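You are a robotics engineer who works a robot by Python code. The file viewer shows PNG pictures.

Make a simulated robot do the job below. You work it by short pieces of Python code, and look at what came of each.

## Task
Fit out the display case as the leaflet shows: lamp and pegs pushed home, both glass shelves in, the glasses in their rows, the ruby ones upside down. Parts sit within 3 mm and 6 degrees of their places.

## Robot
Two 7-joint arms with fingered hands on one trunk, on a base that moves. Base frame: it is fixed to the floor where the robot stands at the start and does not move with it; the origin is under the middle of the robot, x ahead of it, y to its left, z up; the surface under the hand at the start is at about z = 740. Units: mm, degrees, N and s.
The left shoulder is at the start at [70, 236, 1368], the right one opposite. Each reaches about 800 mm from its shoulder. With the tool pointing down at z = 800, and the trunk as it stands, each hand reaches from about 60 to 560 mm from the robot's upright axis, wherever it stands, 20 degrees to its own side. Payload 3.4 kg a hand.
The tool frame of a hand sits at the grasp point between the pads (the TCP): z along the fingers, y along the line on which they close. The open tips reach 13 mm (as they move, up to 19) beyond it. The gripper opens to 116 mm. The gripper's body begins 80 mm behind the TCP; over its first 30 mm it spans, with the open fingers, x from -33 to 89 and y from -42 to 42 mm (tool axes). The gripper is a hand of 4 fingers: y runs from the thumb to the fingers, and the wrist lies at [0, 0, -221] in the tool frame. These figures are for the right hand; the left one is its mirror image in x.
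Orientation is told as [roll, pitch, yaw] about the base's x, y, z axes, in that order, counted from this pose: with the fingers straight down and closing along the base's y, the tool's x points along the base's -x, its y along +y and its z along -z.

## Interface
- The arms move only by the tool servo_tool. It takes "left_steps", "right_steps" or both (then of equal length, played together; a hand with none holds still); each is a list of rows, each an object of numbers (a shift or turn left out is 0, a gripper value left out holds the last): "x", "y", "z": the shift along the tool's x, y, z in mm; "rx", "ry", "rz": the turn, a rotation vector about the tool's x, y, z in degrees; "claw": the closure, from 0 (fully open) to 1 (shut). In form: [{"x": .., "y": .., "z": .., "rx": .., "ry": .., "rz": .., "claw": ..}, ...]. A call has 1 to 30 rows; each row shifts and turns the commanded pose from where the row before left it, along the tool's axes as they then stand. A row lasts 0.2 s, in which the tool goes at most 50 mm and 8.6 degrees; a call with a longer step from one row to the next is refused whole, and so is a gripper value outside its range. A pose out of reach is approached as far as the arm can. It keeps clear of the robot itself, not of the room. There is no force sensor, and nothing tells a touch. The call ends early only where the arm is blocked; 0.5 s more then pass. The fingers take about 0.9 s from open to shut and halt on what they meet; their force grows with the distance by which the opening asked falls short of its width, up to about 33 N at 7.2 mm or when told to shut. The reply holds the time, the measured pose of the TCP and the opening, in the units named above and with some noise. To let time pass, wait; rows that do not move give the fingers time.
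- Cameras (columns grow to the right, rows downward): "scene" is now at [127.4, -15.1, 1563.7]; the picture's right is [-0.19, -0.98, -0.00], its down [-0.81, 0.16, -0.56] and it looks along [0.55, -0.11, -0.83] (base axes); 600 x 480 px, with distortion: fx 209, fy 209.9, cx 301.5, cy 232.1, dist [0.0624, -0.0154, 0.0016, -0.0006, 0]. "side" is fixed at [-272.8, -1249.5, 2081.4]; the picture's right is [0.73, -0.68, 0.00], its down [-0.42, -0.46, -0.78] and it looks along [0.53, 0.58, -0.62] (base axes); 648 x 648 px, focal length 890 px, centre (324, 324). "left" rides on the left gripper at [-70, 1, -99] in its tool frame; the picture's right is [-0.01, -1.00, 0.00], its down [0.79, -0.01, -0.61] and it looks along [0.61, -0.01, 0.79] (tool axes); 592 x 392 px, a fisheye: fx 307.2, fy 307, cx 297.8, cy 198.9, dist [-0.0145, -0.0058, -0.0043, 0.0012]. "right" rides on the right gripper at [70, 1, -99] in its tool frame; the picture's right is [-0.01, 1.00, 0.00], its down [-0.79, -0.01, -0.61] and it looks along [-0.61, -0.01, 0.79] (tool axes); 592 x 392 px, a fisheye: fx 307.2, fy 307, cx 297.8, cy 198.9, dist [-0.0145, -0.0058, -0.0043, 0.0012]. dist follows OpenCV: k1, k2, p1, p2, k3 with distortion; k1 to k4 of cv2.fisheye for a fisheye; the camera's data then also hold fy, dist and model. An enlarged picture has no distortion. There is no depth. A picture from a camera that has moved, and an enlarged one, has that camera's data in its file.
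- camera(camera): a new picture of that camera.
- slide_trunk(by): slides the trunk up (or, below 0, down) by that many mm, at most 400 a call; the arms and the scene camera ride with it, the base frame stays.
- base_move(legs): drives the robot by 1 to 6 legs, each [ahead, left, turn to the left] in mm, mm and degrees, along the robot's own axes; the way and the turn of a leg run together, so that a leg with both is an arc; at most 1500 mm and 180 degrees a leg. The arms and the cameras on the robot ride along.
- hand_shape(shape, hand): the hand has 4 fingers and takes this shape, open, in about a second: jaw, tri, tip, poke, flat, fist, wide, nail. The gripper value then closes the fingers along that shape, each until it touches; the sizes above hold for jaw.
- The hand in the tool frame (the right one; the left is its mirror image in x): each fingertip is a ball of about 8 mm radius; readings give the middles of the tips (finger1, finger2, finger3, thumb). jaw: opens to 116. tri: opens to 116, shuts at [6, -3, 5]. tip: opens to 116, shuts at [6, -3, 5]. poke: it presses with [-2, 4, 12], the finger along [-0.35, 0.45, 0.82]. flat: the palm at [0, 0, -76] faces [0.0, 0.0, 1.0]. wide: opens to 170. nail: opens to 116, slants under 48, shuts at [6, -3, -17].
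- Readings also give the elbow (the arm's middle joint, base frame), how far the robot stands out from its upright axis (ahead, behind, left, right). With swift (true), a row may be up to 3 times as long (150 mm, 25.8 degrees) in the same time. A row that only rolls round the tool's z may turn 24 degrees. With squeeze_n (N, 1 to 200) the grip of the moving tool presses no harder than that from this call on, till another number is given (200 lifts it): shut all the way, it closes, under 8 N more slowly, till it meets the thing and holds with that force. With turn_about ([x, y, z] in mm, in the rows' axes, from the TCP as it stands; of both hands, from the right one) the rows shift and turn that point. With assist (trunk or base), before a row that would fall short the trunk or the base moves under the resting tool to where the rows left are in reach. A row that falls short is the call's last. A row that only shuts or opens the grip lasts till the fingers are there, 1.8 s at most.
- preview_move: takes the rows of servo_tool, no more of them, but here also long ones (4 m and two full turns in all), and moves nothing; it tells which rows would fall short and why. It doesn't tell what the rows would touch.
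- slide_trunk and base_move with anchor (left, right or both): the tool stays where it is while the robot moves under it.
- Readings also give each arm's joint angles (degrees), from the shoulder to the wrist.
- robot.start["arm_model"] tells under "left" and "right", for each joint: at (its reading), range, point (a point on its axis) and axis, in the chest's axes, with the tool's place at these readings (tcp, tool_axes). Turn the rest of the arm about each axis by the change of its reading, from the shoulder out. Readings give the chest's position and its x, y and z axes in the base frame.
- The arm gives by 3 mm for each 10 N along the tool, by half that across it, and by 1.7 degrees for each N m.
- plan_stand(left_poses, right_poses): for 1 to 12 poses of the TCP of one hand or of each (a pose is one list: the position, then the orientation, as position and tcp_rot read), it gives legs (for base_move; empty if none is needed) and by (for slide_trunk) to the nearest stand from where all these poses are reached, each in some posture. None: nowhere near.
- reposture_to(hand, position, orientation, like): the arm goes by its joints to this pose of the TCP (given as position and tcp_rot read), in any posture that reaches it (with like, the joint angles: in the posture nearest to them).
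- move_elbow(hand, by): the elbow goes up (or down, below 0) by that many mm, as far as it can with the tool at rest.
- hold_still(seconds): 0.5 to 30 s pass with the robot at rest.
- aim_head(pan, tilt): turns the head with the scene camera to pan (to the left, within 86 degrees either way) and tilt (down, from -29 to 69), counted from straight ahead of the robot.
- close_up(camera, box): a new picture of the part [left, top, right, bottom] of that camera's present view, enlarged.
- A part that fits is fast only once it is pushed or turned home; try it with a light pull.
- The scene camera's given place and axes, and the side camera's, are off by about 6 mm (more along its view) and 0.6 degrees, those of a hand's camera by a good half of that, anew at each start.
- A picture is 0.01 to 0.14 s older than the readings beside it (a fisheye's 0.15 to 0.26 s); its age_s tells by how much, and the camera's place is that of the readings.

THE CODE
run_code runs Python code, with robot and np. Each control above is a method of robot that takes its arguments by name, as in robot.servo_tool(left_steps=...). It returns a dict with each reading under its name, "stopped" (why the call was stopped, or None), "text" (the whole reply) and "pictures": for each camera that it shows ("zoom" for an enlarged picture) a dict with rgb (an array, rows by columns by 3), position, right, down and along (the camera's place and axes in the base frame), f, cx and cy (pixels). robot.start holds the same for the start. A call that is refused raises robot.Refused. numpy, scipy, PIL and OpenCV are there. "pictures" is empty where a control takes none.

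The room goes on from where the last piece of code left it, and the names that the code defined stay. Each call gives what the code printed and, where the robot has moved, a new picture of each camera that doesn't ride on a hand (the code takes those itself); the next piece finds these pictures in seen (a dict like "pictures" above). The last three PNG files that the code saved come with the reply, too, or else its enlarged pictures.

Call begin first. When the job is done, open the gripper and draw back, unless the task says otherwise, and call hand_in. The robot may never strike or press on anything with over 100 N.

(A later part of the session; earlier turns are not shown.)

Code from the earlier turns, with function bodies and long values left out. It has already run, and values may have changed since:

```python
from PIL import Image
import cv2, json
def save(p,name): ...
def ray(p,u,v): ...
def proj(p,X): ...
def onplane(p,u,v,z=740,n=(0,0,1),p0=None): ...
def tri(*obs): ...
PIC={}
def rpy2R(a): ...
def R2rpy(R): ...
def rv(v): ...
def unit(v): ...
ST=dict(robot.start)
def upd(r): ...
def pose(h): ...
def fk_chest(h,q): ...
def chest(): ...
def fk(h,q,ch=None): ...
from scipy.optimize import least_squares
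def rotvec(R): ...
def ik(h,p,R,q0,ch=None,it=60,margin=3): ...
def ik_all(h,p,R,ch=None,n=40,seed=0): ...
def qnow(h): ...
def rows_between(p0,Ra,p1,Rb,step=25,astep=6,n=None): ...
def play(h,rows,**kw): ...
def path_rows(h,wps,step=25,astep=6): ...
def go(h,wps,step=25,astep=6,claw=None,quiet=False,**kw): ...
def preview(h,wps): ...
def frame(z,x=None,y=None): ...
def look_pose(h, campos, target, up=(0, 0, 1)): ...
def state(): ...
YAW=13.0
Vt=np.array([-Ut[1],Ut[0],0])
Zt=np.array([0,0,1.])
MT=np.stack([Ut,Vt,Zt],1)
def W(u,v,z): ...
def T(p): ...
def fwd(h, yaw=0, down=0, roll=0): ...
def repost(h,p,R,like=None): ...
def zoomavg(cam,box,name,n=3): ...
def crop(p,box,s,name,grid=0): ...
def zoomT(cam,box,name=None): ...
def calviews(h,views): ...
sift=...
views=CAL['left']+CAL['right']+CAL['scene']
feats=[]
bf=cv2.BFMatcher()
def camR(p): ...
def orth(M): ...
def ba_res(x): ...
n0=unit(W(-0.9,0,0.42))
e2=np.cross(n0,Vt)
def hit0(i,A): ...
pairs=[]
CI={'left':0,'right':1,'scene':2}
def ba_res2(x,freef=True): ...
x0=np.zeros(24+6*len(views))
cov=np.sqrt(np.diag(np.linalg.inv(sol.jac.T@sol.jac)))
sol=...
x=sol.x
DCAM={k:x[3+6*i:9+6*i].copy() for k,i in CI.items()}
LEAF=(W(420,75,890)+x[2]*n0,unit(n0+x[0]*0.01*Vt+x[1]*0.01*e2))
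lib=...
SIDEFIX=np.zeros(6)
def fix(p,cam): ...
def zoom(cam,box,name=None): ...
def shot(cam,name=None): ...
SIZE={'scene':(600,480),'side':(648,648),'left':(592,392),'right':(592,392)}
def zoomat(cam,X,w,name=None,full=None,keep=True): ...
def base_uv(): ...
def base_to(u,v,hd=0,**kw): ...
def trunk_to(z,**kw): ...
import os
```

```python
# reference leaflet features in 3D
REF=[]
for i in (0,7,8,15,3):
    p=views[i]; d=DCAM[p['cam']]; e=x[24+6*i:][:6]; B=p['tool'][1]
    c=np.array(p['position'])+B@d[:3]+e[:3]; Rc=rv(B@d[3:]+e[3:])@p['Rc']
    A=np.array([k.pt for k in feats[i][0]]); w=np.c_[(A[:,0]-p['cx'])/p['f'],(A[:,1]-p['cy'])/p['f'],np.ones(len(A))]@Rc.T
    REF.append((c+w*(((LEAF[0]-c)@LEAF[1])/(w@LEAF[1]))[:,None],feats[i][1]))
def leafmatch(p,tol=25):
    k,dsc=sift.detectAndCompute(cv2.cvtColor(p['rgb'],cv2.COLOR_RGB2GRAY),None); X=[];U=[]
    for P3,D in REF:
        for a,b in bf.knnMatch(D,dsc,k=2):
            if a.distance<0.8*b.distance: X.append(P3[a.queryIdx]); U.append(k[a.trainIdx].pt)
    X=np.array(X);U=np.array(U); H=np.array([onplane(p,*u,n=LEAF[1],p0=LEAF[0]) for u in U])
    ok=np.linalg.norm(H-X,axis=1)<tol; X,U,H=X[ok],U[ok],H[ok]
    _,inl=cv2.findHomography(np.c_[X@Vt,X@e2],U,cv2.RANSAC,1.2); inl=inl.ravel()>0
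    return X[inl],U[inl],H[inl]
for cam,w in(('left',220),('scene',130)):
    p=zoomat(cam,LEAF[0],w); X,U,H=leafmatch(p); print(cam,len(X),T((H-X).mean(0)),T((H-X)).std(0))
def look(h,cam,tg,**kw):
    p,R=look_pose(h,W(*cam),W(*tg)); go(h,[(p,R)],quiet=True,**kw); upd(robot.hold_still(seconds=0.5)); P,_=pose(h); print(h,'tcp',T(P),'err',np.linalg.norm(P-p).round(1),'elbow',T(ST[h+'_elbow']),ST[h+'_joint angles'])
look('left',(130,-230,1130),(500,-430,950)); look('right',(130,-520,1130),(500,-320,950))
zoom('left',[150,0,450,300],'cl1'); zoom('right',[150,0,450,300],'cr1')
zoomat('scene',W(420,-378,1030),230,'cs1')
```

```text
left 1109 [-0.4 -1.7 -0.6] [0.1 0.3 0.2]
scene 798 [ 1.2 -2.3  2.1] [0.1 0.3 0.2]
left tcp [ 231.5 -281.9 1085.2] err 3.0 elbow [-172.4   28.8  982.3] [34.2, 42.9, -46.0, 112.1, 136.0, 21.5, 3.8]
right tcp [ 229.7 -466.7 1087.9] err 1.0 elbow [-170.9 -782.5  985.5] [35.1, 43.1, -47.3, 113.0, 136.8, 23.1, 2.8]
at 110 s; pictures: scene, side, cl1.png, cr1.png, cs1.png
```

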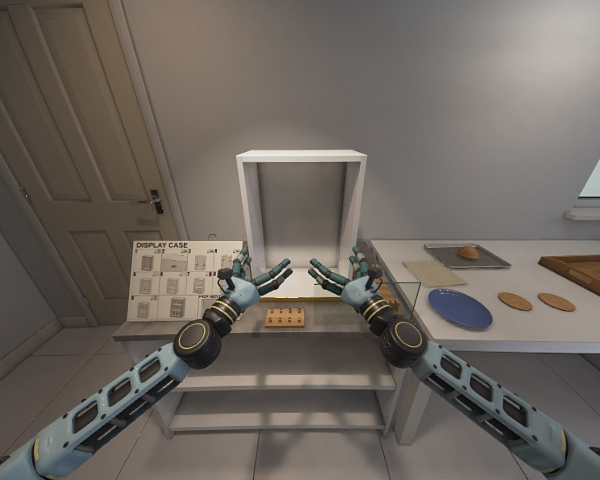

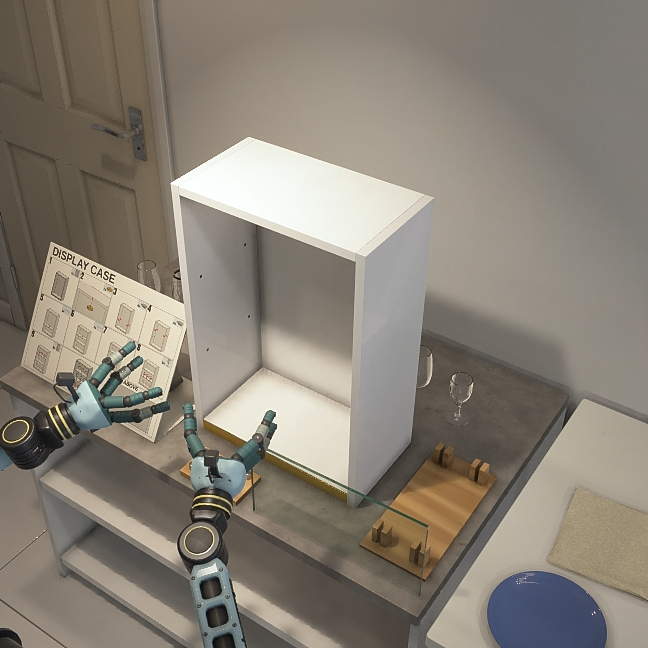

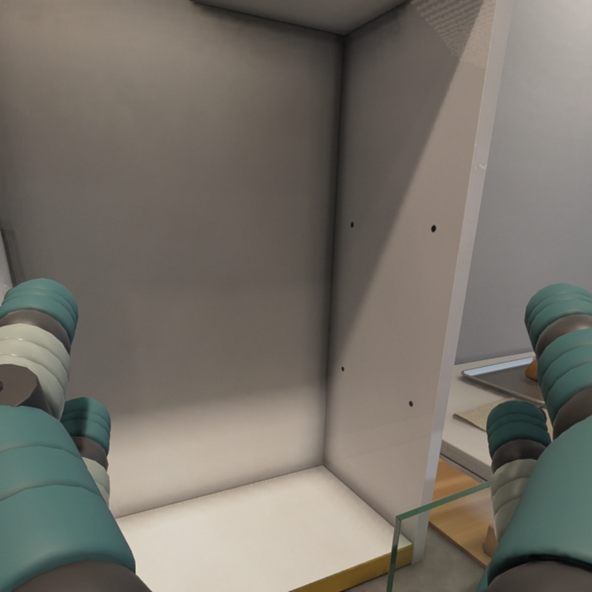

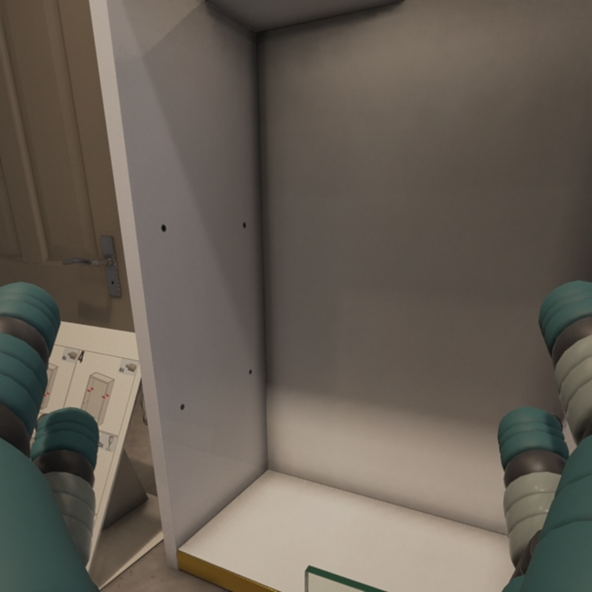

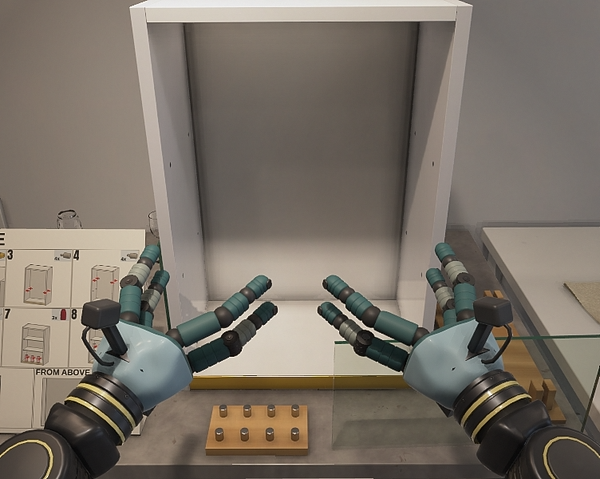

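```python
def blob(p,u,v,r=9):
    g=p['rgb'].astype(float).mean(2); u0,v0=int(round(u)),int(round(v))
    if u0<r or v0<r or u0>=g.shape[1]-r or v0>=g.shape[0]-r: return None
    s=cv2.GaussianBlur(g,(0,0),1)[v0-r:v0+r+1,u0-r:u0+r+1]; bg=np.median(s); iy,ix=np.unravel_index(s.argmin(),s.shape)
    if s.min()>0.8*bg: return None
    m=(s<(bg+s.min())/2).astype(np.uint8); n,lab=cv2.connectedComponents(m); m=lab==lab[iy,ix]
    yy,xx=np.nonzero(m); w=(bg-s)[m]
    return u0-r+(xx*w).sum()/w.sum(),v0-r+(yy*w).sum()/w.sum(),int(m.sum())
HO={}
for nm,pic,uv in [('Rfu','cl1',(433,228)),('Rbu','cl1',(352,224)),('Rfl','cl1',(411,403)),('Rbl','cl1',(343,368)),('Lfu','cr1',(163,228)),('Lbu','cr1',(244,225)),('Lfl','cr1',(182,407)),('Lbl','cr1',(250,371))]:
    b=blob(PIC[pic],*uv); HO[nm]=[(PIC[pic],b[0],b[1])]
print('corners'); 
print(T(tri((PIC['cl1'],324,465),(PIC['cs1'],397,300))[0]),T(tri((PIC['cr1'],268,469),(PIC['cs1'],208,300))[0]))
for nm,uv in dict(Rfu=(433,163),Rbu=(414,132),Lfu=(171,164),Lbu=(188,133)).items():
    X,e=tri(HO[nm][0],(PIC['cs1'],*uv)); print(nm,T(X),e)
look('left',(130,-130,1100),(500,-230,950))
look('right',(240,-470,1090),(520,-200,1000)); zoom('right',[150,0,450,300],'cr2')
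look('right',(130,-620,1100),(500,-520,950))
look('left',(240,-290,1090),(520,-560,1000)); zoom('left',[150,0,450,300],'cl2')
```

```text
corners
[ 647.7 -564.6  771.3] [ 653.7 -200.6  770.9]
Rfu [ 478.6 -563.1 1117. ] [1.1, 1.1]
Rbu [ 613.  -563.2 1117.9] [2.0, 2.0]
Lfu [ 479.1 -201.5 1118.4] [1.0, 1.0]
Lbu [ 617.5 -200.  1118.2] [1.4, 1.4]
left tcp [ 238.7 -161.6 1063.2] err 3.9 elbow [-225.7   52.7  971. ] [18.2, 47.7, -30.0, 111.6, 119.9, 22.6, 15.9]
right tcp [ 326.  -387.6 1067.4] err 0.3 elbow [-125.9 -580.9  950.3] [37.3, -6.0, -8.2, 62.5, 120.0, -34.5, -19.3]
right tcp [ 240.3 -591.1 1059.8] err 1.2 elbow [-233.6 -789.1  954.1] [14.3, 42.5, -24.0, 111.1, 122.0, 17.5, 9.5]
left tcp [ 323.6 -371.4 1068.4] err 2.7 elbow [ -76.6  -64.6 1027.2] [60.8, 21.4, -72.1, 62.5, 54.4, 32.2, 99.5]
at 122 s; pictures: scene, side, cr2.png, cl2.png
```

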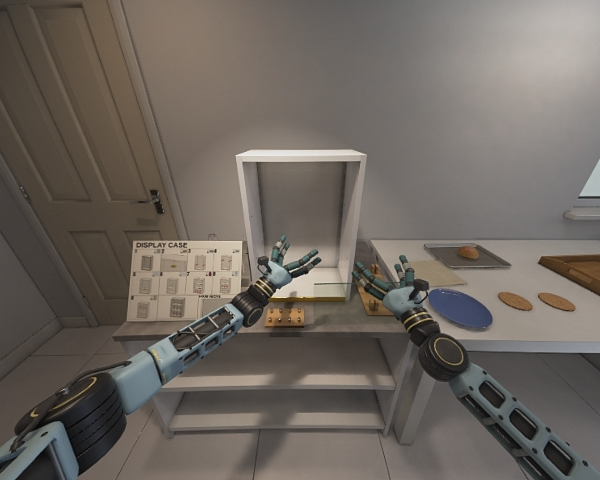

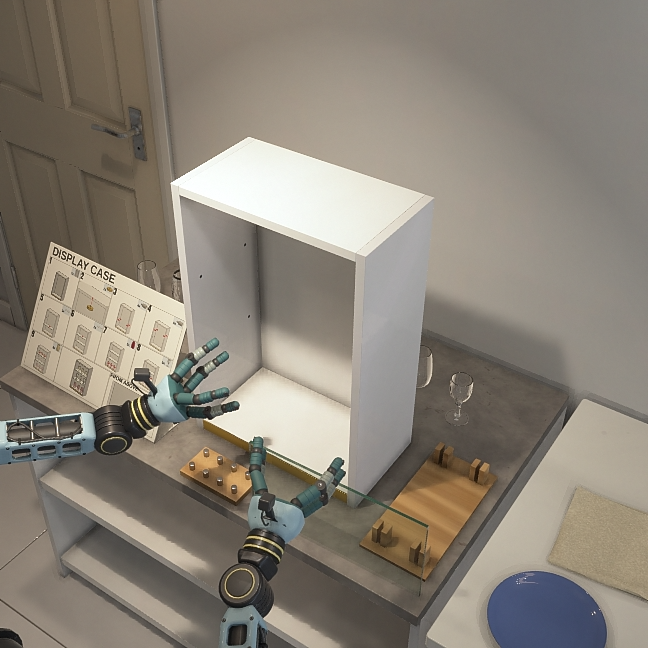

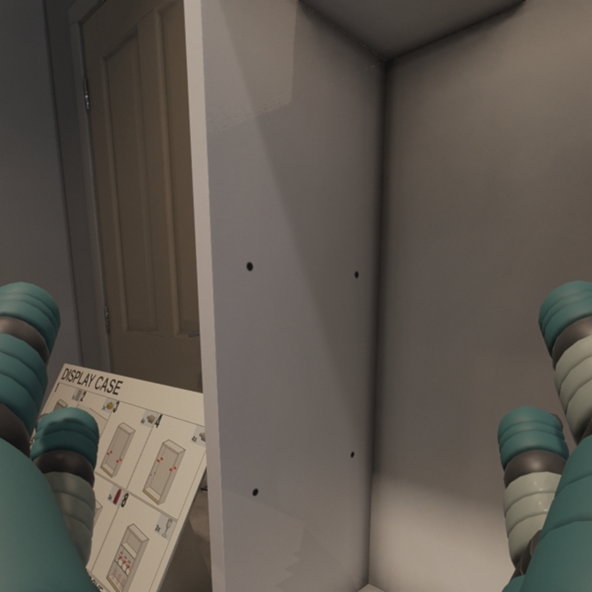

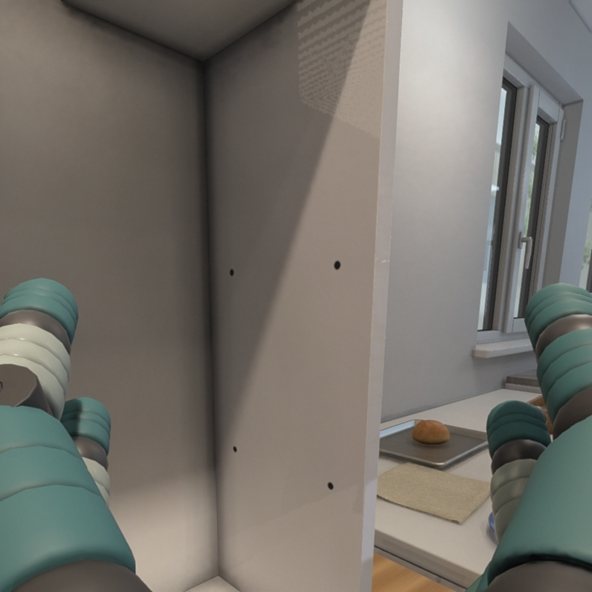

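```python
for nm,pic,uv in [('Rfu','cl2',(337,265)),('Rbu','cl2',(232,272)),('Rfl','cl2',(331,486)),('Rbl','cl2',(235,449)),('Lfu','cr2',(250,266)),('Lbu','cr2',(357,274)),('Lfl','cr2',(255,492)),('Lbl','cr2',(352,454))]:
    b=blob(PIC[pic],*uv); HO[nm].append((PIC[pic],b[0],b[1]))
for nm in HO:
    X,e=tri(*HO[nm]); print(nm,T(X),e)
def addholes(p,names=None):
    for nm in HO:
        X=HOLE[nm]
        if (X-p['position'])@p['along']<20: continue
        b=blob(p,*proj(p,X))
        if b and b[2]<200: HO[nm].append((p,b[0],b[1])); print('  +',nm,np.array(b[:2])-proj(p,X),b[2])
HOLE={s+d+l:W({'f':479,'b':616}[d],{'L':-201,'R':-563}[s],{'u':1118,'l':944}[l]) for s in'LR' for d in'fb' for l in'ul'}
look('left',(250,-300,1080),(550,-378,1130)); p=zoom('left',[130,0,466,336],'cl3'); addholes(p)
look('left',(200,-150,1100),(550,-230,1000))
look('right',(250,-460,1080),(550,-378,1130)); p=zoom('right',[130,0,466,336],'cr3'); addholes(p)
```

```text
Rfu [ 475.5 -560.9 1116.2] [0.0, 0.0]
Rbu [ 611.1 -563.4 1116.3] [0.1, 0.1]
Rfl [ 476.2 -561.3  937.6] [0.1, 0.1]
Rbl [ 596.6 -552.   943.2] [0.1, 0.1]
Lfu [ 470.3 -208.3 1117.5] [0.4, 0.4]
Lbu [ 597.8 -211.1 1117.3] [0.7, 0.7]
Lfl [ 467.4 -210.5  945.4] [0.7, 0.7]
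Lbl [ 568.4 -230.7  956.5] [0.5, 0.5]
left tcp [ 363.6 -334.5 1102.2] err 5.5 elbow [ -64.7 -203.6 1047.7] [64.1, -8.6, -55.8, 15.2, 52.4, 61.6, 83.2]
  + Rfu [-5.   6.6] 63
  + Rbu [3.2 1.5] 14
  + Rbl [8.4 4. ] 18
  + Lbu [ 6.5 -5.9] 41
left tcp [ 314.5 -173.4 1071.3] err 3.0 elbow [-167.7  -12.5  955. ] [31.0, 31.9, -32.9, 89.4, 91.0, 19.3, 36.9]
right tcp [ 366.4 -432.5 1102.7] err 4.3 elbow [ -62.5 -550.  1045.9] [63.8, -7.7, -53.0, 15.3, 50.0, 62.1, 83.5]
  + Rbu [8.2 7.6] 7
  + Lfu [5.4 5.1] 61
  + Lbu [-3.3 -0.4] 16
  + Lbl [-4.5 -8.9] 5
at 131 s; pictures: scene, side, cl3.png, cr3.png
```

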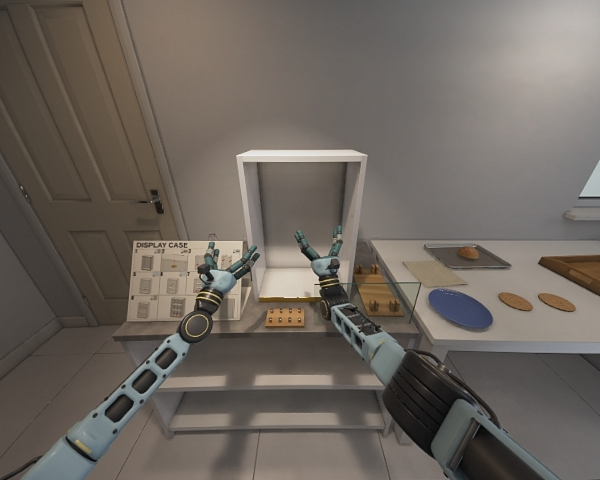

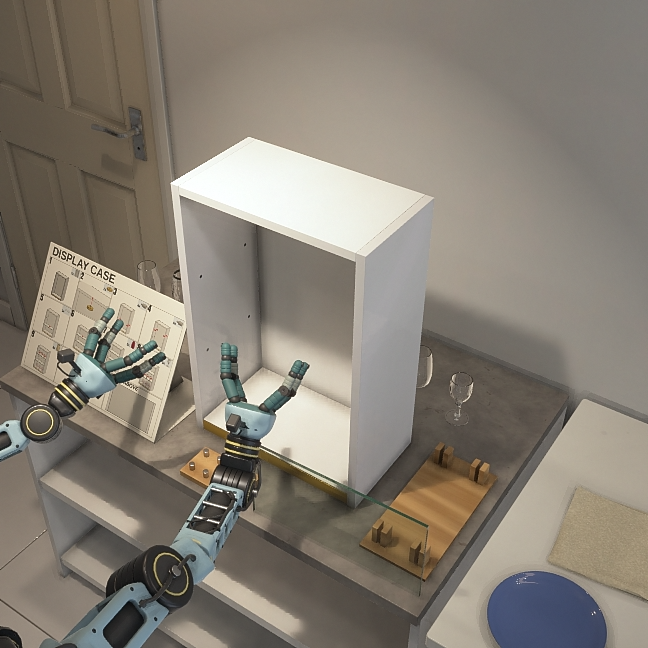

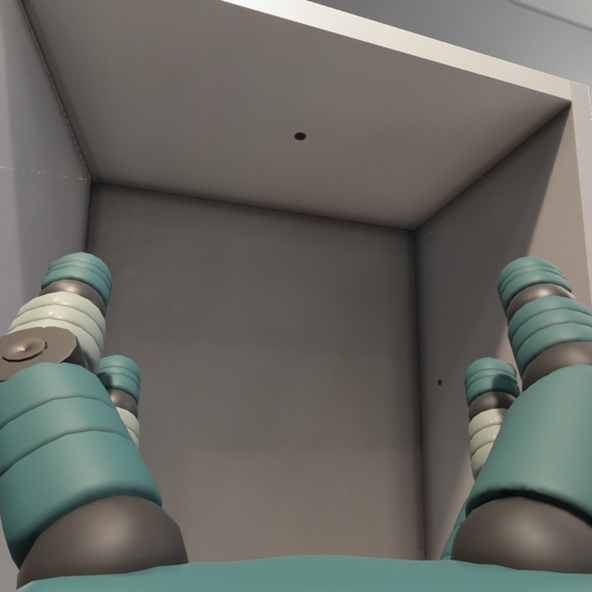

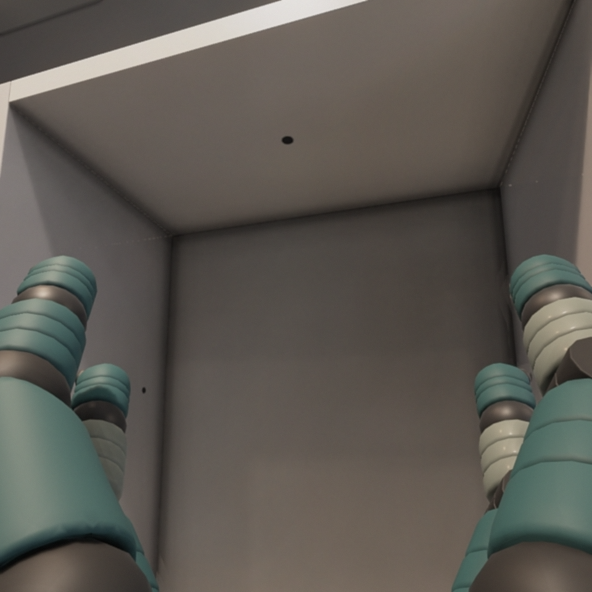

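```python
look('right',(130,-620,1100),(500,-520,950))
for nm in HO:
    HO[nm]=[o for o in HO[nm] if not((o[0] is PIC['cl3'] and nm!='Rbu') or (o[0] is PIC['cr3'] and nm!='Lbu'))]
OB=[(nm,o[0],o[1],o[2],0.4) for nm in HO for o in HO[nm]]
for pic,uv in(('cl3',(300,136)),('cr3',(287,140))):
    b=blob(PIC[pic],*uv,r=12); OB.append(('lamp',PIC[pic],b[0],b[1],0.4))
for nm,uv in dict(Rfu=(433,163),Rbu=(414,132),Lfu=(171,164),Lbu=(188,133)).items():
    b=blob(PIC['cs1'],*uv,r=4); print(b)
    if b: OB.append((nm,PIC['cs1'],b[0],b[1],1))
for nm,pic,uv in [('cRbb','cl1',(324,465)),('cRbt','cl1',(344,37)),('cRfb','cl1',(412,543)),('cLbb','cr1',(268,469)),('cLbt','cr1',(257,34)),('cLfb','cr1',(178,549)),
  ('cLbt','cl3',(92,181)),('cRbt','cl3',(415,231)),('cRft','cl3',(570,101)),('cLbt','cr3',(172,236)),('cRbt','cr3',(499,188)),('cLft','cr3',(10,101)),('cLft','cs1',(147,23)),('cRft','cs1',(457,21)),('cLbb','cs1',(208,300)),('cRbb','cs1',(397,300)),('cLbt','cr2',(385,61)),('cRbt','cl2',(204,62)),('cRbb','cl2',(218,576))]:
    OB.append((nm,PIC[pic],*uv,1.5))
KEYS=['yaw','u0','v0','a','D','zf','zc','d1','d2','z1','z2','dl']
def casept(nm,m):
    if nm=='lamp': q=(m['dl'],0,m['zc'])
    elif nm[0]=='c': q=({'f':0,'b':m['D']}[nm[2]],m['a']*(1 if nm[1]=='L' else -1),{'b':m['zf'],'t':m['zc']}[nm[3]])
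    else: q=({'f':m['d1'],'b':m['d2']}[nm[1]],m['a']*(1 if nm[0]=='L' else -1),{'l':m['z1'],'u':m['z2']}[nm[2]])
    return W(m['u0'],m['v0'],0)+MT@rv([0,0,m['yaw']])@np.array(q,float)
def fitcase(OB):
    pics=list({id(o[1]):o[1] for o in OB}.values()); idx={id(p):i for i,p in enumerate(pics)}
    def res(x):
        m=dict(zip(KEYS,x)); out=[]; ps=[]
        for i,p in enumerate(pics):
            e=x[12+6*i:][:6]; q=dict(p); q['position']=p['position']+e[:3]; q['right'],q['down'],q['along']=(rv(e[3:])@camR(p)).T; ps.append(q)
            out.append(e/([.6,.6,.6,.08,.08,.08] if p['cam'] in('left','right') else [1.5,1.5,1.5,.1,.1,.1] if p['cam']=='scene' else [8,8,8,.6,.6,.6]))
        for nm,p,u,v,s in OB: out.append((proj(ps[idx[id(p)]],casept(nm,m))-[u,v])/s)
        return np.concatenate(out)
    s=least_squares(res,np.r_[0,440,-381,181,210,771,1310,40,175,940,1117,105,np.zeros(6*len(pics))],method='lm')
    sd=np.sqrt(np.diag(np.linalg.inv(s.jac.T@s.jac)))
    print({k:(round(a,2),round(b,2)) for k,a,b in zip(KEYS,s.x,sd)},'rms',np.sqrt(np.mean(s.fun**2)))
    return dict(zip(KEYS,s.x)),s,pics
# side camera too
ps=zoom('side',[170,130,440,400],'sd1'); ps2=zoom('side',[170,300,440,570],'sd2')
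CM,s,pics=fitcase(OB)
```

```text
right tcp [ 239.1 -590.5 1059.4] err 2.1 elbow [-236.9 -784.   946.8] [13.3, 41.2, -22.7, 111.7, 123.1, 17.1, 7.0]
(np.float64(432.53939064396224), np.float64(163.46498486427717), 8)
(np.float64(410.17776756742603), np.float64(131.27868128902685), 12)
(np.float64(169.87577706390476), np.float64(164.41898833363538), 7)
(np.float64(191.764017841622), np.float64(132.11141237428282), 13)
{'yaw': (np.float64(-0.36), np.float64(0.08)), 'u0': (np.float64(441.97), np.float64(0.96)), 'v0': (np.float64(-380.48), np.float64(0.4)), 'a': (np.float64(178.54), np.float64(0.68)), 'D': (np.float64(204.12), np.float64(1.16)), 'zf': (np.float64(773.51), np.float64(1.37)), 'zc': (np.float64(1305.41), np.float64(0.8)), 'd1': (np.float64(33.28), np.float64(0.7)), 'd2': (np.float64(166.57), np.float64(0.87)), 'z1': (np.float64(939.7), np.float64(0.6)), 'z2': (np.float64(1117.09), np.float64(0.36)), 'dl': (np.float64(87.7), np.float64(0.79))} rms 0.7518961267644558
at 135 s; pictures: scene, side, sd1.png, sd2.png
```

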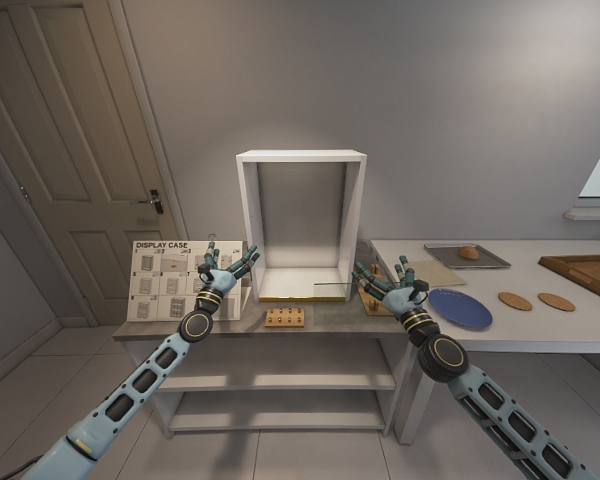

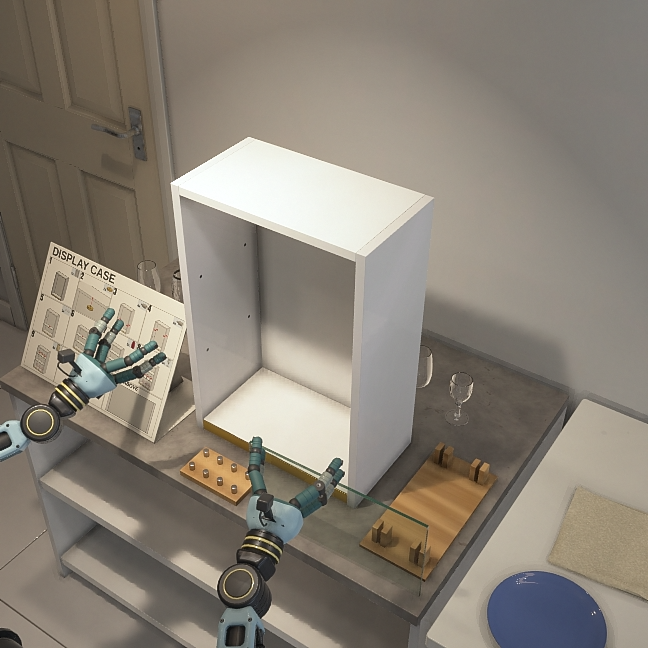

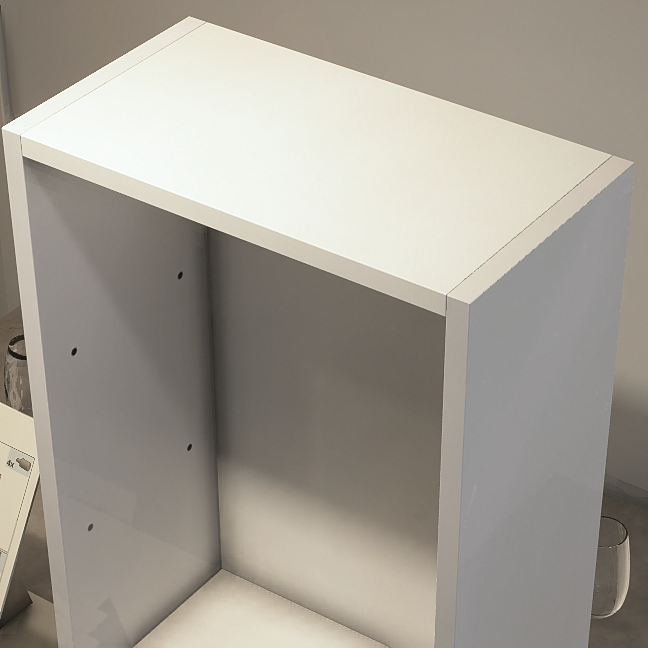

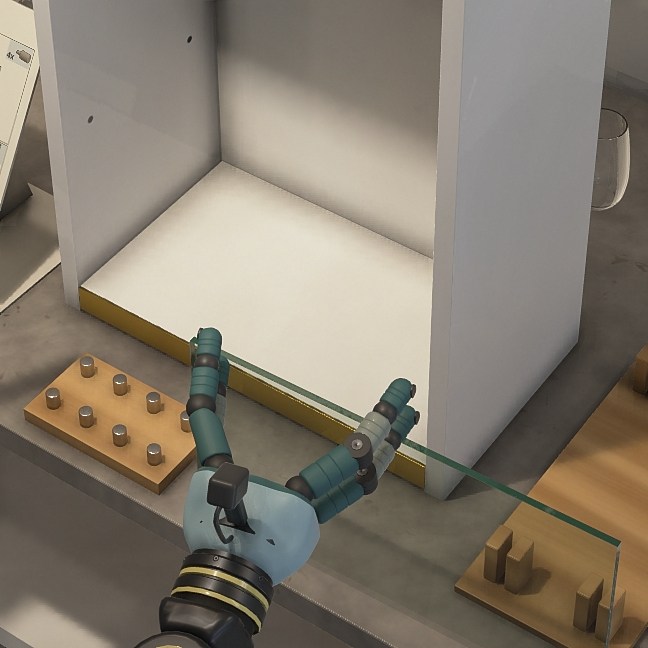

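```python
OB=[o for o in OB if not(o[1] is PIC['cs1'] and o[0] in('Rbu','Lbu'))]
KEYS=['yaw','u0','v0','a','D','zf','zc','d1','d2','z1','z2','dl','t','Do','zt','ztop']
_casept=casept
def casept(nm,m):
    if nm[0] in 'oi':
        q=({'f':0,'b':m['Do']}[nm[2]],(m['a']+(m['t'] if nm[0]=='o' else 0))*(1 if nm[1]=='L' else -1),{'b':m['zt'],'t':m['ztop']}[nm[3]])
        return W(m['u0'],m['v0'],0)+MT@rv([0,0,m['yaw']])@np.array(q,float)
    return _casept(nm,m)
for nm,uv in dict(Lfu=(74,351),Lbu=(180,275),Lfl=(90,527),Lbl=(189,447)).items():
    b=blob(PIC['sd1'],*uv); OB.append((nm,PIC['sd1'],b[0],b[1],0.4))
def conv(pa,pb,u,v): o,w=ray(pa,u,v); return proj(pb,o+w*1000)
for nm,uv in dict(oLft=(2,128),oLbt=(190,16),oRbt=(634,163),oRft=(469,303),iLft=(20,134),iRft=(447,295),cLft=(22,156),cRft=(446,316),iRbt=(613,155),iLbt=(207,22),cLbb=(221,568)).items(): OB.append((nm,PIC['sd1'],*uv,1))
for nm,uv in dict(cLfb=(79,286),iLfb=(81,310),oRfb=(443,501),iRfb=(425,492),oRbb=(579,341),cRfb=(426,466)).items(): OB.append((nm,PIC['sd1'],*conv(PIC['sd2'],PIC['sd1'],*uv),1))
for nm,uv in dict(oLft=(130,7),oRft=(473,5)).items(): OB.append((nm,PIC['cs1'],*uv,1.5))
OB+= [('iRfb',PIC['cl1'],411,561,1.5),('iLfb',PIC['cr1'],179,570,1.5)]
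def fitcase(OB):
    N=len(KEYS)
    pics=list({id(o[1]):o[1] for o in OB}.values()); idx={id(p):i for i,p in enumerate(pics)}
    def res(x):
        m=dict(zip(KEYS,x)); out=[]; ps=[]
        for i,p in enumerate(pics):
            e=x[N+6*i:][:6]; q=dict(p); q['position']=p['position']+e[:3]; q['right'],q['down'],q['along']=(rv(e[3:])@camR(p)).T; ps.append(q)
            out.append(e/([.6,.6,.6,.08,.08,.08] if p['cam'] in('left','right') else [1.5,1.5,1.5,.1,.1,.1] if p['cam']=='scene' else [8,8,8,.6,.6,.6]))
        for nm,p,u,v,s in OB: out.append((proj(ps[idx[id(p)]],casept(nm,m))-[u,v])/s)
        return np.concatenate(out)
    s=least_squares(res,np.r_[0,440,-381,181,210,771,1310,40,175,940,1117,105,18,215,745,1325,np.zeros(6*len(pics))],method='lm')
    sd=np.sqrt(np.diag(np.linalg.inv(s.jac.T@s.jac)))
    print(', '.join('%s %.2f(%.2f)'%(k,a,b) for k,a,b in zip(KEYS,s.x,sd)),'rms',np.sqrt(np.mean(s.fun**2)))
    return dict(zip(KEYS,s.x)),s,pics
CM,s,pics=fitcase(OB)
for i,p in enumerate(pics):
    print(p['cam'],s.x[16+6*i:][:6].round(2).tolist())
    if p['cam']=='side': SIDEFIX=s.x[16+6*i:][:6].copy()
rr=s.fun[6*len(pics):].reshape(-1,2); print([(o[0],o[1]['cam'],r.round(1).tolist()) for o,r in zip(OB,rr) if np.abs(r).max()>1.8])
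```

```text
yaw -0.35(0.08), u0 443.61(0.76), v0 -380.58(0.39), a 180.60(0.54), D 205.50(0.93), zf 772.37(1.08), zc 1307.09(0.70), d1 33.72(0.43), d2 167.85(0.62), z1 938.67(0.56), z2 1117.27(0.36), dl 88.03(0.70), t 17.34(0.41), Do 217.63(0.85), zt 742.60(1.21), ztop 1324.50(0.78) rms 0.5729998746918049
left [-0.13, 0.09, 0.45, -0.06, -0.04, 0.01]
left [-0.07, 0.13, 0.46, -0.08, -0.04, 0.02]
left [-0.39, 0.52, 0.44, -0.07, -0.08, 0.05]
right [-0.13, 0.29, -0.15, -0.02, -0.05, 0.06]
right [0.49, -0.45, -0.5, -0.08, -0.02, -0.07]
right [0.11, -0.71, -0.49, -0.03, 0.02, -0.09]
scene [0.38, 0.67, -1.11, -0.04, 0.04, 0.04]
side [7.83, 4.1, -4.8, 0.04, -0.66, -0.34]
[('cLft', 'right', [-1.2, 1.9])]
at 135 s; pictures: none, as the robot has not moved
```

```python
MT_old=MT.copy(); Vt_old=Vt.copy()
ORG=W(CM['u0'],CM['v0'],0); YAW=13+CM['yaw']
lib='''
Ut=np.array([np.cos(np.radians(YAW)),np.sin(np.radians(YAW)),0]); Vt=np.array([-Ut[1],Ut[0],0]); MT=np.stack([Ut,Vt,Zt],1)
def W(u,v=None,z=None): return ORG+MT@np.array(u if v is None else [u,v,z],float)
def T(p): return (np.array(p,float)-ORG)@MT
def Wd(u,v=None,z=None): return MT@np.array(u if v is None else [u,v,z],float)
def Td(d): return np.array(d,float)@MT
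'''
exec(lib); open('lib3.py','w').write('ORG=np.array(%r); YAW=%r\n'%(ORG.tolist(),float(YAW))+lib)
print(ORG,YAW,base_uv())
p=PIC['fin2']; pf=dict(p); d=DCAM['left']
# rectify the leaflet picture
n=LEAF[1]; ex=unit(np.cross(Zt,n)); ey=np.cross(n,ex)
c0=onplane(p,300,300,n=n,p0=LEAF[0]); S=12.0
gx,gy=np.meshgrid((np.arange(800)-400)/S,(np.arange(1000)-500)/S)
P3=c0+gx[...,None]*ex-gy[...,None]*ey
uv=proj(p,P3.reshape(-1,3)).reshape(1000,800,2).astype(np.float32)
RECT=cv2.remap(p['rgb'],uv[...,0],uv[...,1],cv2.INTER_CUBIC)
crop(RECT,(0,0,800,1000),1,'a',grid=50)
```

```text
[ 517.9 -271.     0. ] 12.645678350333357 (np.float64(-825.6944342699295), np.float64(1.3332888457537009), np.float64(0.45432164966664246))
at 135 s; pictures: a.png
```

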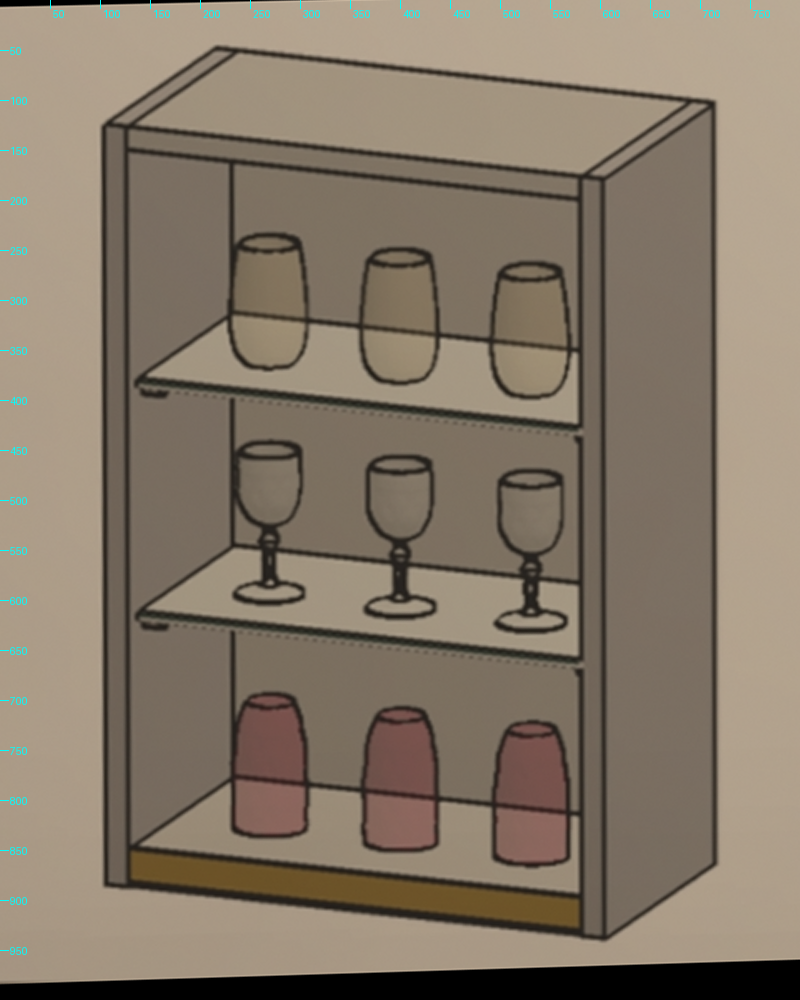

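```python
G=RECT.astype(float).mean(2)
def linepos(prof,c,r=5):
    c=int(round(c)); s=prof[c-r:c+r+1]; i=s.argmin(); c2=c-r+i; s=prof[c2-4:c2+5]
    bg=np.linspace(prof[c2-5],prof[c2+5],11)[1:-1]; w=np.clip(1-s/bg,0,None)**2
    return c2-4+(w*np.arange(9)).sum()/w.sum()
def hx(y,xs,h=3): pr=G[y-h:y+h+1].mean(0); return np.array([linepos(pr,x) for x in xs])
def vy(x,ys): pr=G[:,x]; return np.array([linepos(pr,y,4) for y in ys])
with np.printoptions(precision=2):
    for y in(215,290,480,690,760): print(y,hx(y,[104,127,581,604,714]))
    print('back corner',hx(200,[232]),hx(420,[232]),hx(660,[232]))
    for nm,y,xs in(('amber',335,[230,308]),('amber',350,[361,439]),('amber',365,[491,570]),('wine',485,[237,302]),('wine',499,[367,433]),('wine',513,[498,563]),('ruby',812,[232,307]),('ruby',826,[363,438]),('ruby',840,[493,569])):
        a=hx(y,xs); print(nm,a,a.mean(),np.diff(a))
    print('x=335',vy(335,[58,149,172,324,401,557,634,788,870,907]))
    print('x=465',vy(465,[73,164,186,338,416,571,649,802,884,921]))
    print('x=400',vy(400,[248,266,383,456,474,598,617,707,722,850]))
crop(RECT,(100,290,330,420),4,'a',grid=10)
```

```text
215 [103.85 125.85 579.84 602.2  712.96]
290 [104.06 126.06 579.97 602.37 713.16]
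480 [104.63 126.71 580.36 602.89 713.42]
690 [105.18 127.23 580.85 603.2  713.88]
760 [105.38 127.42 580.95 603.35 714.1 ]
back corner [231.21] [231.77] [232.52]
amber [231.1  305.62] 268.36051447854845 [74.52]
amber [362.15 436.21] 399.1789234058182 [74.05]
amber [492.83 567.02] 529.9245356958791 [74.2]
wine [232.76 300.68] 266.72146011970096 [67.91]
wine [367.53 431.62] 399.5750110539361 [64.09]
wine [499.27 561.78] 530.5215179294353 [62.51]
ruby [232.88 305.08] 268.9798995360072 [72.2]
ruby [362.9  435.96] 399.4281244961752 [73.06]
ruby [493.88 567.67] 530.7727941835666 [73.79]
x=335 [ 60.71 149.03 172.1  322.99 400.82 555.89 633.17 786.91 869.7  906.56]
x=465 [ 75.11 163.21 186.21 337.26 414.82 570.   647.15 800.95 883.87 920.02]
x=400 [249.07 265.21 382.62 456.53 472.5  600.72 616.15 707.76 721.81 849.58]
at 135 s; pictures: a.png
```

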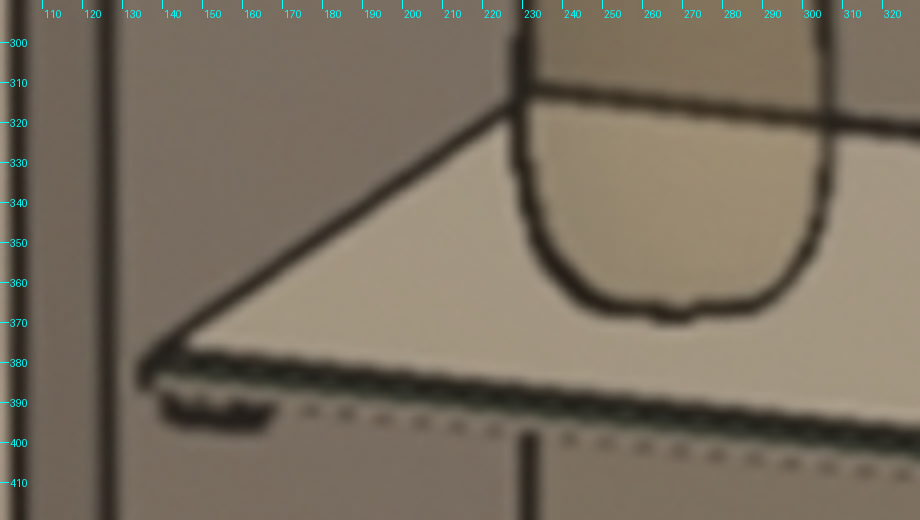

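```python
def RB():
    b=ST['robot x, y, heading']; return np.array([b[0],b[1],0.]),rv([0,0,b[2]])
def rob(a,l,z):
    o,Rb=RB(); c=ST['chest position'][2]; return o+Rb@np.array([a,l,0.])+[0,0,c+z]
def robR(h,**k):
    return RB()[1]@MT.T@fwd(h,**k)
go('left',[(rob(520,150,-130),robR('left',yaw=-10))]); go('right',[(rob(520,-150,-130),robR('right',yaw=10))])
trunk_to(1400)
base_to(-826,600)
upd(robot.aim_head(pan=20,tilt=45)); s=shot('scene','s2'); state()
```

```text
left at [ 182.1 -187.  1018.4] [62.2, -89.8, -59.4] err [-2.3 -0.5  0.9] [ 0.2  0.1 -0.3] open 115.8 elbow [-257.6, 9.0, 983.3] q [13.3, 54.2, -41.9, 137.5, 147.0, 51.7, -13.2]
right at [ 250.6 -479.5 1020.7] [-128.1, 89.8, 74.8] err [-1.8 -0.8  1.9] [ 0.2 -0.1 -0.2] open 115.8 elbow [-58.7, -846.0, 968.1] q [11.8, 50.2, -40.2, 137.2, 147.4, 51.8, -17.2]
chest z 1398.3
base None [-819.   596.8   -0.1]
t 147.4; robot x, y, heading [-411.9, 132.0, 12.5]; chest position [-411.9, 134.1, 1398.6]; trunk travel left (down, up) [-905.0, 35.0]; stands out [541.0, 263.0, 520.0, 508.0]; head pan, tilt [20.0, 44.9]; 
left [57.2, 395.2, 1270.0] [164.8, -89.9, -162.5] 115.8 jaw elbow [-381.6, 599.5, 1234.2] [13.7, 54.4, -42.1, 137.6, 147.2, 51.9, -13.0]
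right [122.7, 103.0, 1272.4] [-122.6, 89.9, 79.7] 115.8 jaw elbow [-193.1, -257.7, 1220.4] [11.9, 50.1, -40.0, 137.5, 147.9, 51.9, -17.7]
at 147 s; pictures: scene, side, s2.png
```

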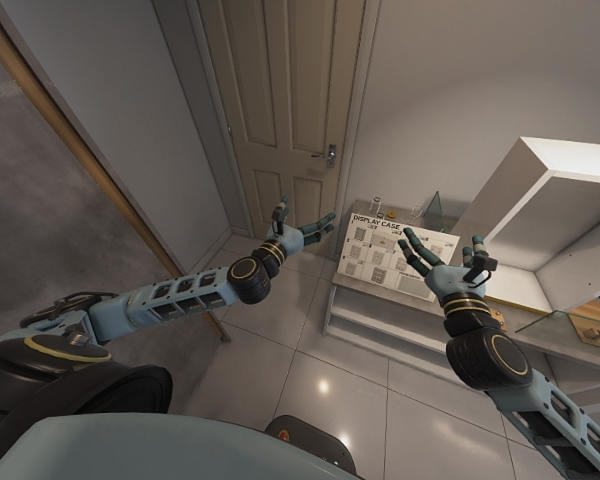

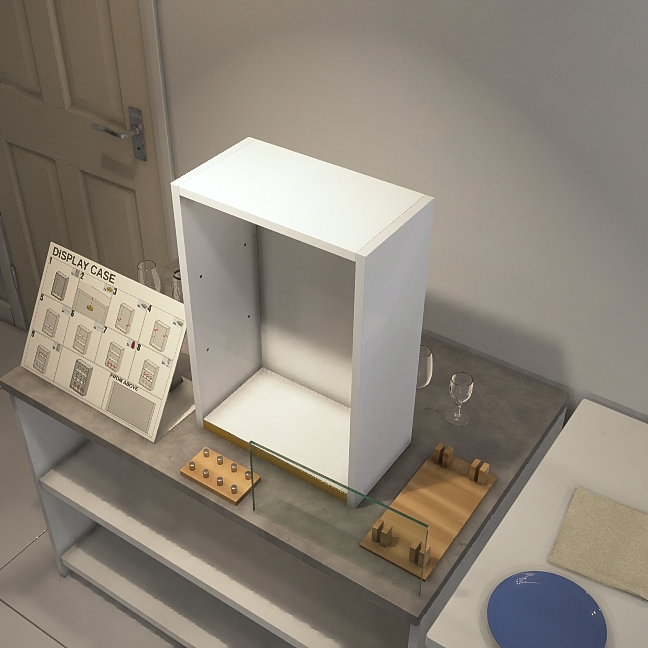

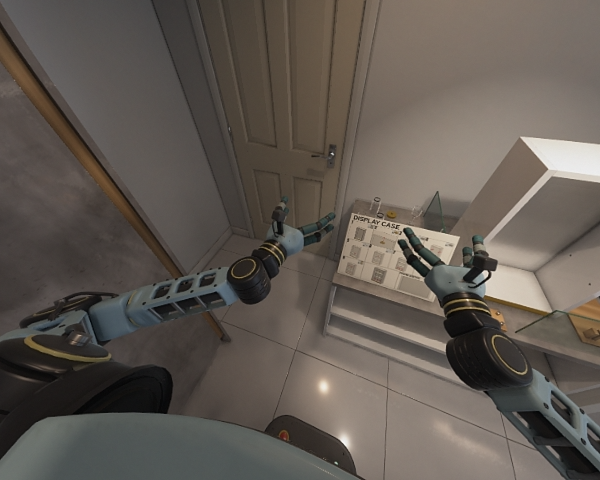

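```python
s=PIC['s2']
for nm,uv in dict(corner=(233,233),leftwall=(195,278),cabcorner=(230,340),cab2=(205,370),cab3=(180,410),doorbottomR=(330,257),doorbottomL=(256,238),tableleg=(324,334)).items(): print(nm,T(onplane(s,*uv,z=0)))
for nm,uv in dict(tblFL=(333,277),tblBL=(355,199)).items(): print(nm,T(onplane(s,*uv,z=742)))
print('handle',T(onplane(s,312,155,n=Ut,p0=W(520,0,0))))
D1=shot('side')
for nm,uv in dict(FR=(420,617),BR=(569,389),FL=(0,383),shelfBL=(253,510),shelfBR=(421,593),wine2=(458,420),amberC=(421,383),tbl2FL=(428,636),tbl2BL=(584,399)).items(): print(nm,T(onplane(D1,*uv,z=742)))
zoom('scene',[340,175,460,255],'a')
```

```text
corner [ 566.7 1857.5    0. ]
leftwall [ -23.  1863.1    0. ]
cabcorner [-360.  1286.6    0. ]
cab2 [-561.6 1337.7    0. ]
cab3 [-764.7 1347.7   -0. ]
doorbottomR [591.8 790.3   0. ]
doorbottomL [ 581.2 1589.3    0. ]
tableleg [-105.   665.4    0. ]
tblFL [-112.7  672.3  742. ]
tblBL [549.6 673.7 742. ]
handle [ 520.   985.2 1020.9]
FR [-136.9 -419.5  742. ]
BR [ 563.4 -406.6  742. ]
FL [-146.8  651.2  742. ]
shelfBL [-113.4  -38.8  742. ]
shelfBR [ -93.7 -397.1  742. ]
wine2 [ 332.8 -248.2  742. ]
amberC [ 391.8 -124.2  742. ]
tbl2FL [-161.3 -448.6  742. ]
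tbl2BL [ 551.1 -446.5  742. ]
at 147 s; pictures: a.png
```

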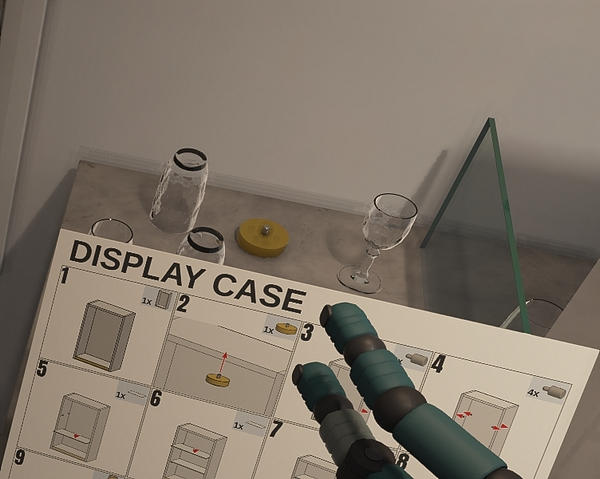

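```python
def claw(h,c,**kw):
    r=upd(robot.servo_tool(**{h+'_steps':[{'claw':float(c)}]},**kw)); return ST[h+'_opening']
def shape(h,s): upd(robot.hand_shape(shape=s,hand=h))
go('left',[(rob(480,260,-130),robR('left',yaw=0))])
go('right',[(rob(420,-20,-130),robR('right',yaw=50))])
upd(robot.aim_head(pan=-10,tilt=48))
def handpic(h,w=130):
    P,R=pose(h); return zoomat('scene',P+R@[0,0,-55],w)['rgb']
ims=[]
for sh,c in(('jaw',0.5),('jaw',0.95),('tip',0.7),('tip',0.9),('tri',0.9),('nail',0.9)):
    if sh!=ST['right_shape']: shape('right',sh)
    claw('right',c); print(sh,c,ST['right_opening'],ST['right_fingertips'])
    ims.append((cv2.resize(handpic('right'),(450,360)),shot('right')['rgb']))
Image.fromarray(np.vstack([np.hstack([a for a,b in ims[:3]]),np.hstack([a for a,b in ims[3:]])])).save('a.png')
Image.fromarray(np.vstack([np.hstack([b[60:,70:520] for a,b in ims[:3]]),np.hstack([b[60:,70:520] for a,b in ims[3:]])])).save('b.png')
```

```text
left at [  11.   472.4 1266.7] [163.7, -89.7, -153.2] err [ 10.6 -17.3  -1.9] [ 0.1 -0.3 -2. ] open 115.8 elbow [-430.7, 637.3, 1306.8] q [-1.6, 73.4, -30.9, 143.8, 141.0, 57.6, 5.2]
right at [   0.9  203.3 1268.6] [-94.3, 89.8, 148.0] err [-1.6 -0.1  0. ] [ 0.1  0.2 -0.2] open 115.8 elbow [-173.5, -290.5, 1263.0] q [21.0, 61.1, -52.8, 141.2, 154.9, 18.6, -14.0]
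jaw 0.5 57.4 [[19.3, 36.8, 4.9], [-18.7, 37.4, 5.8], [-18.8, -36.6, 4.6], [18.4, -36.9, 5.0]]
jaw 0.95 6.1 [[19.8, 8.3, 3.5], [-18.7, 7.3, 2.3], [-19.3, -7.8, 2.9], [18.5, -9.4, 4.2]]
tip 0.7 31.5 [[18.9, 20.6, 3.5], [-19.0, 20.3, 3.3], [-19.1, -20.0, 3.0], [18.6, -22.2, 3.6]]
tip 0.9 11.3 [[19.0, 13.0, 4.1], [-19.2, 13.0, 4.4], [-18.7, -13.2, 5.4], [19.4, -13.4, 5.1]]
tri 0.9 10.4 [[20.4, 13.3, 5.3], [-18.8, 14.3, 5.0], [-18.9, -14.2, 4.7], [18.9, -14.2, 5.6]]
nail 0.9 11.3 [[18.8, 11.8, -19.3], [-19.5, 12.0, -19.4], [-19.0, -12.3, -18.8], [18.6, -12.4, -18.1]]
at 166 s; pictures: scene, side, a.png, b.png
```

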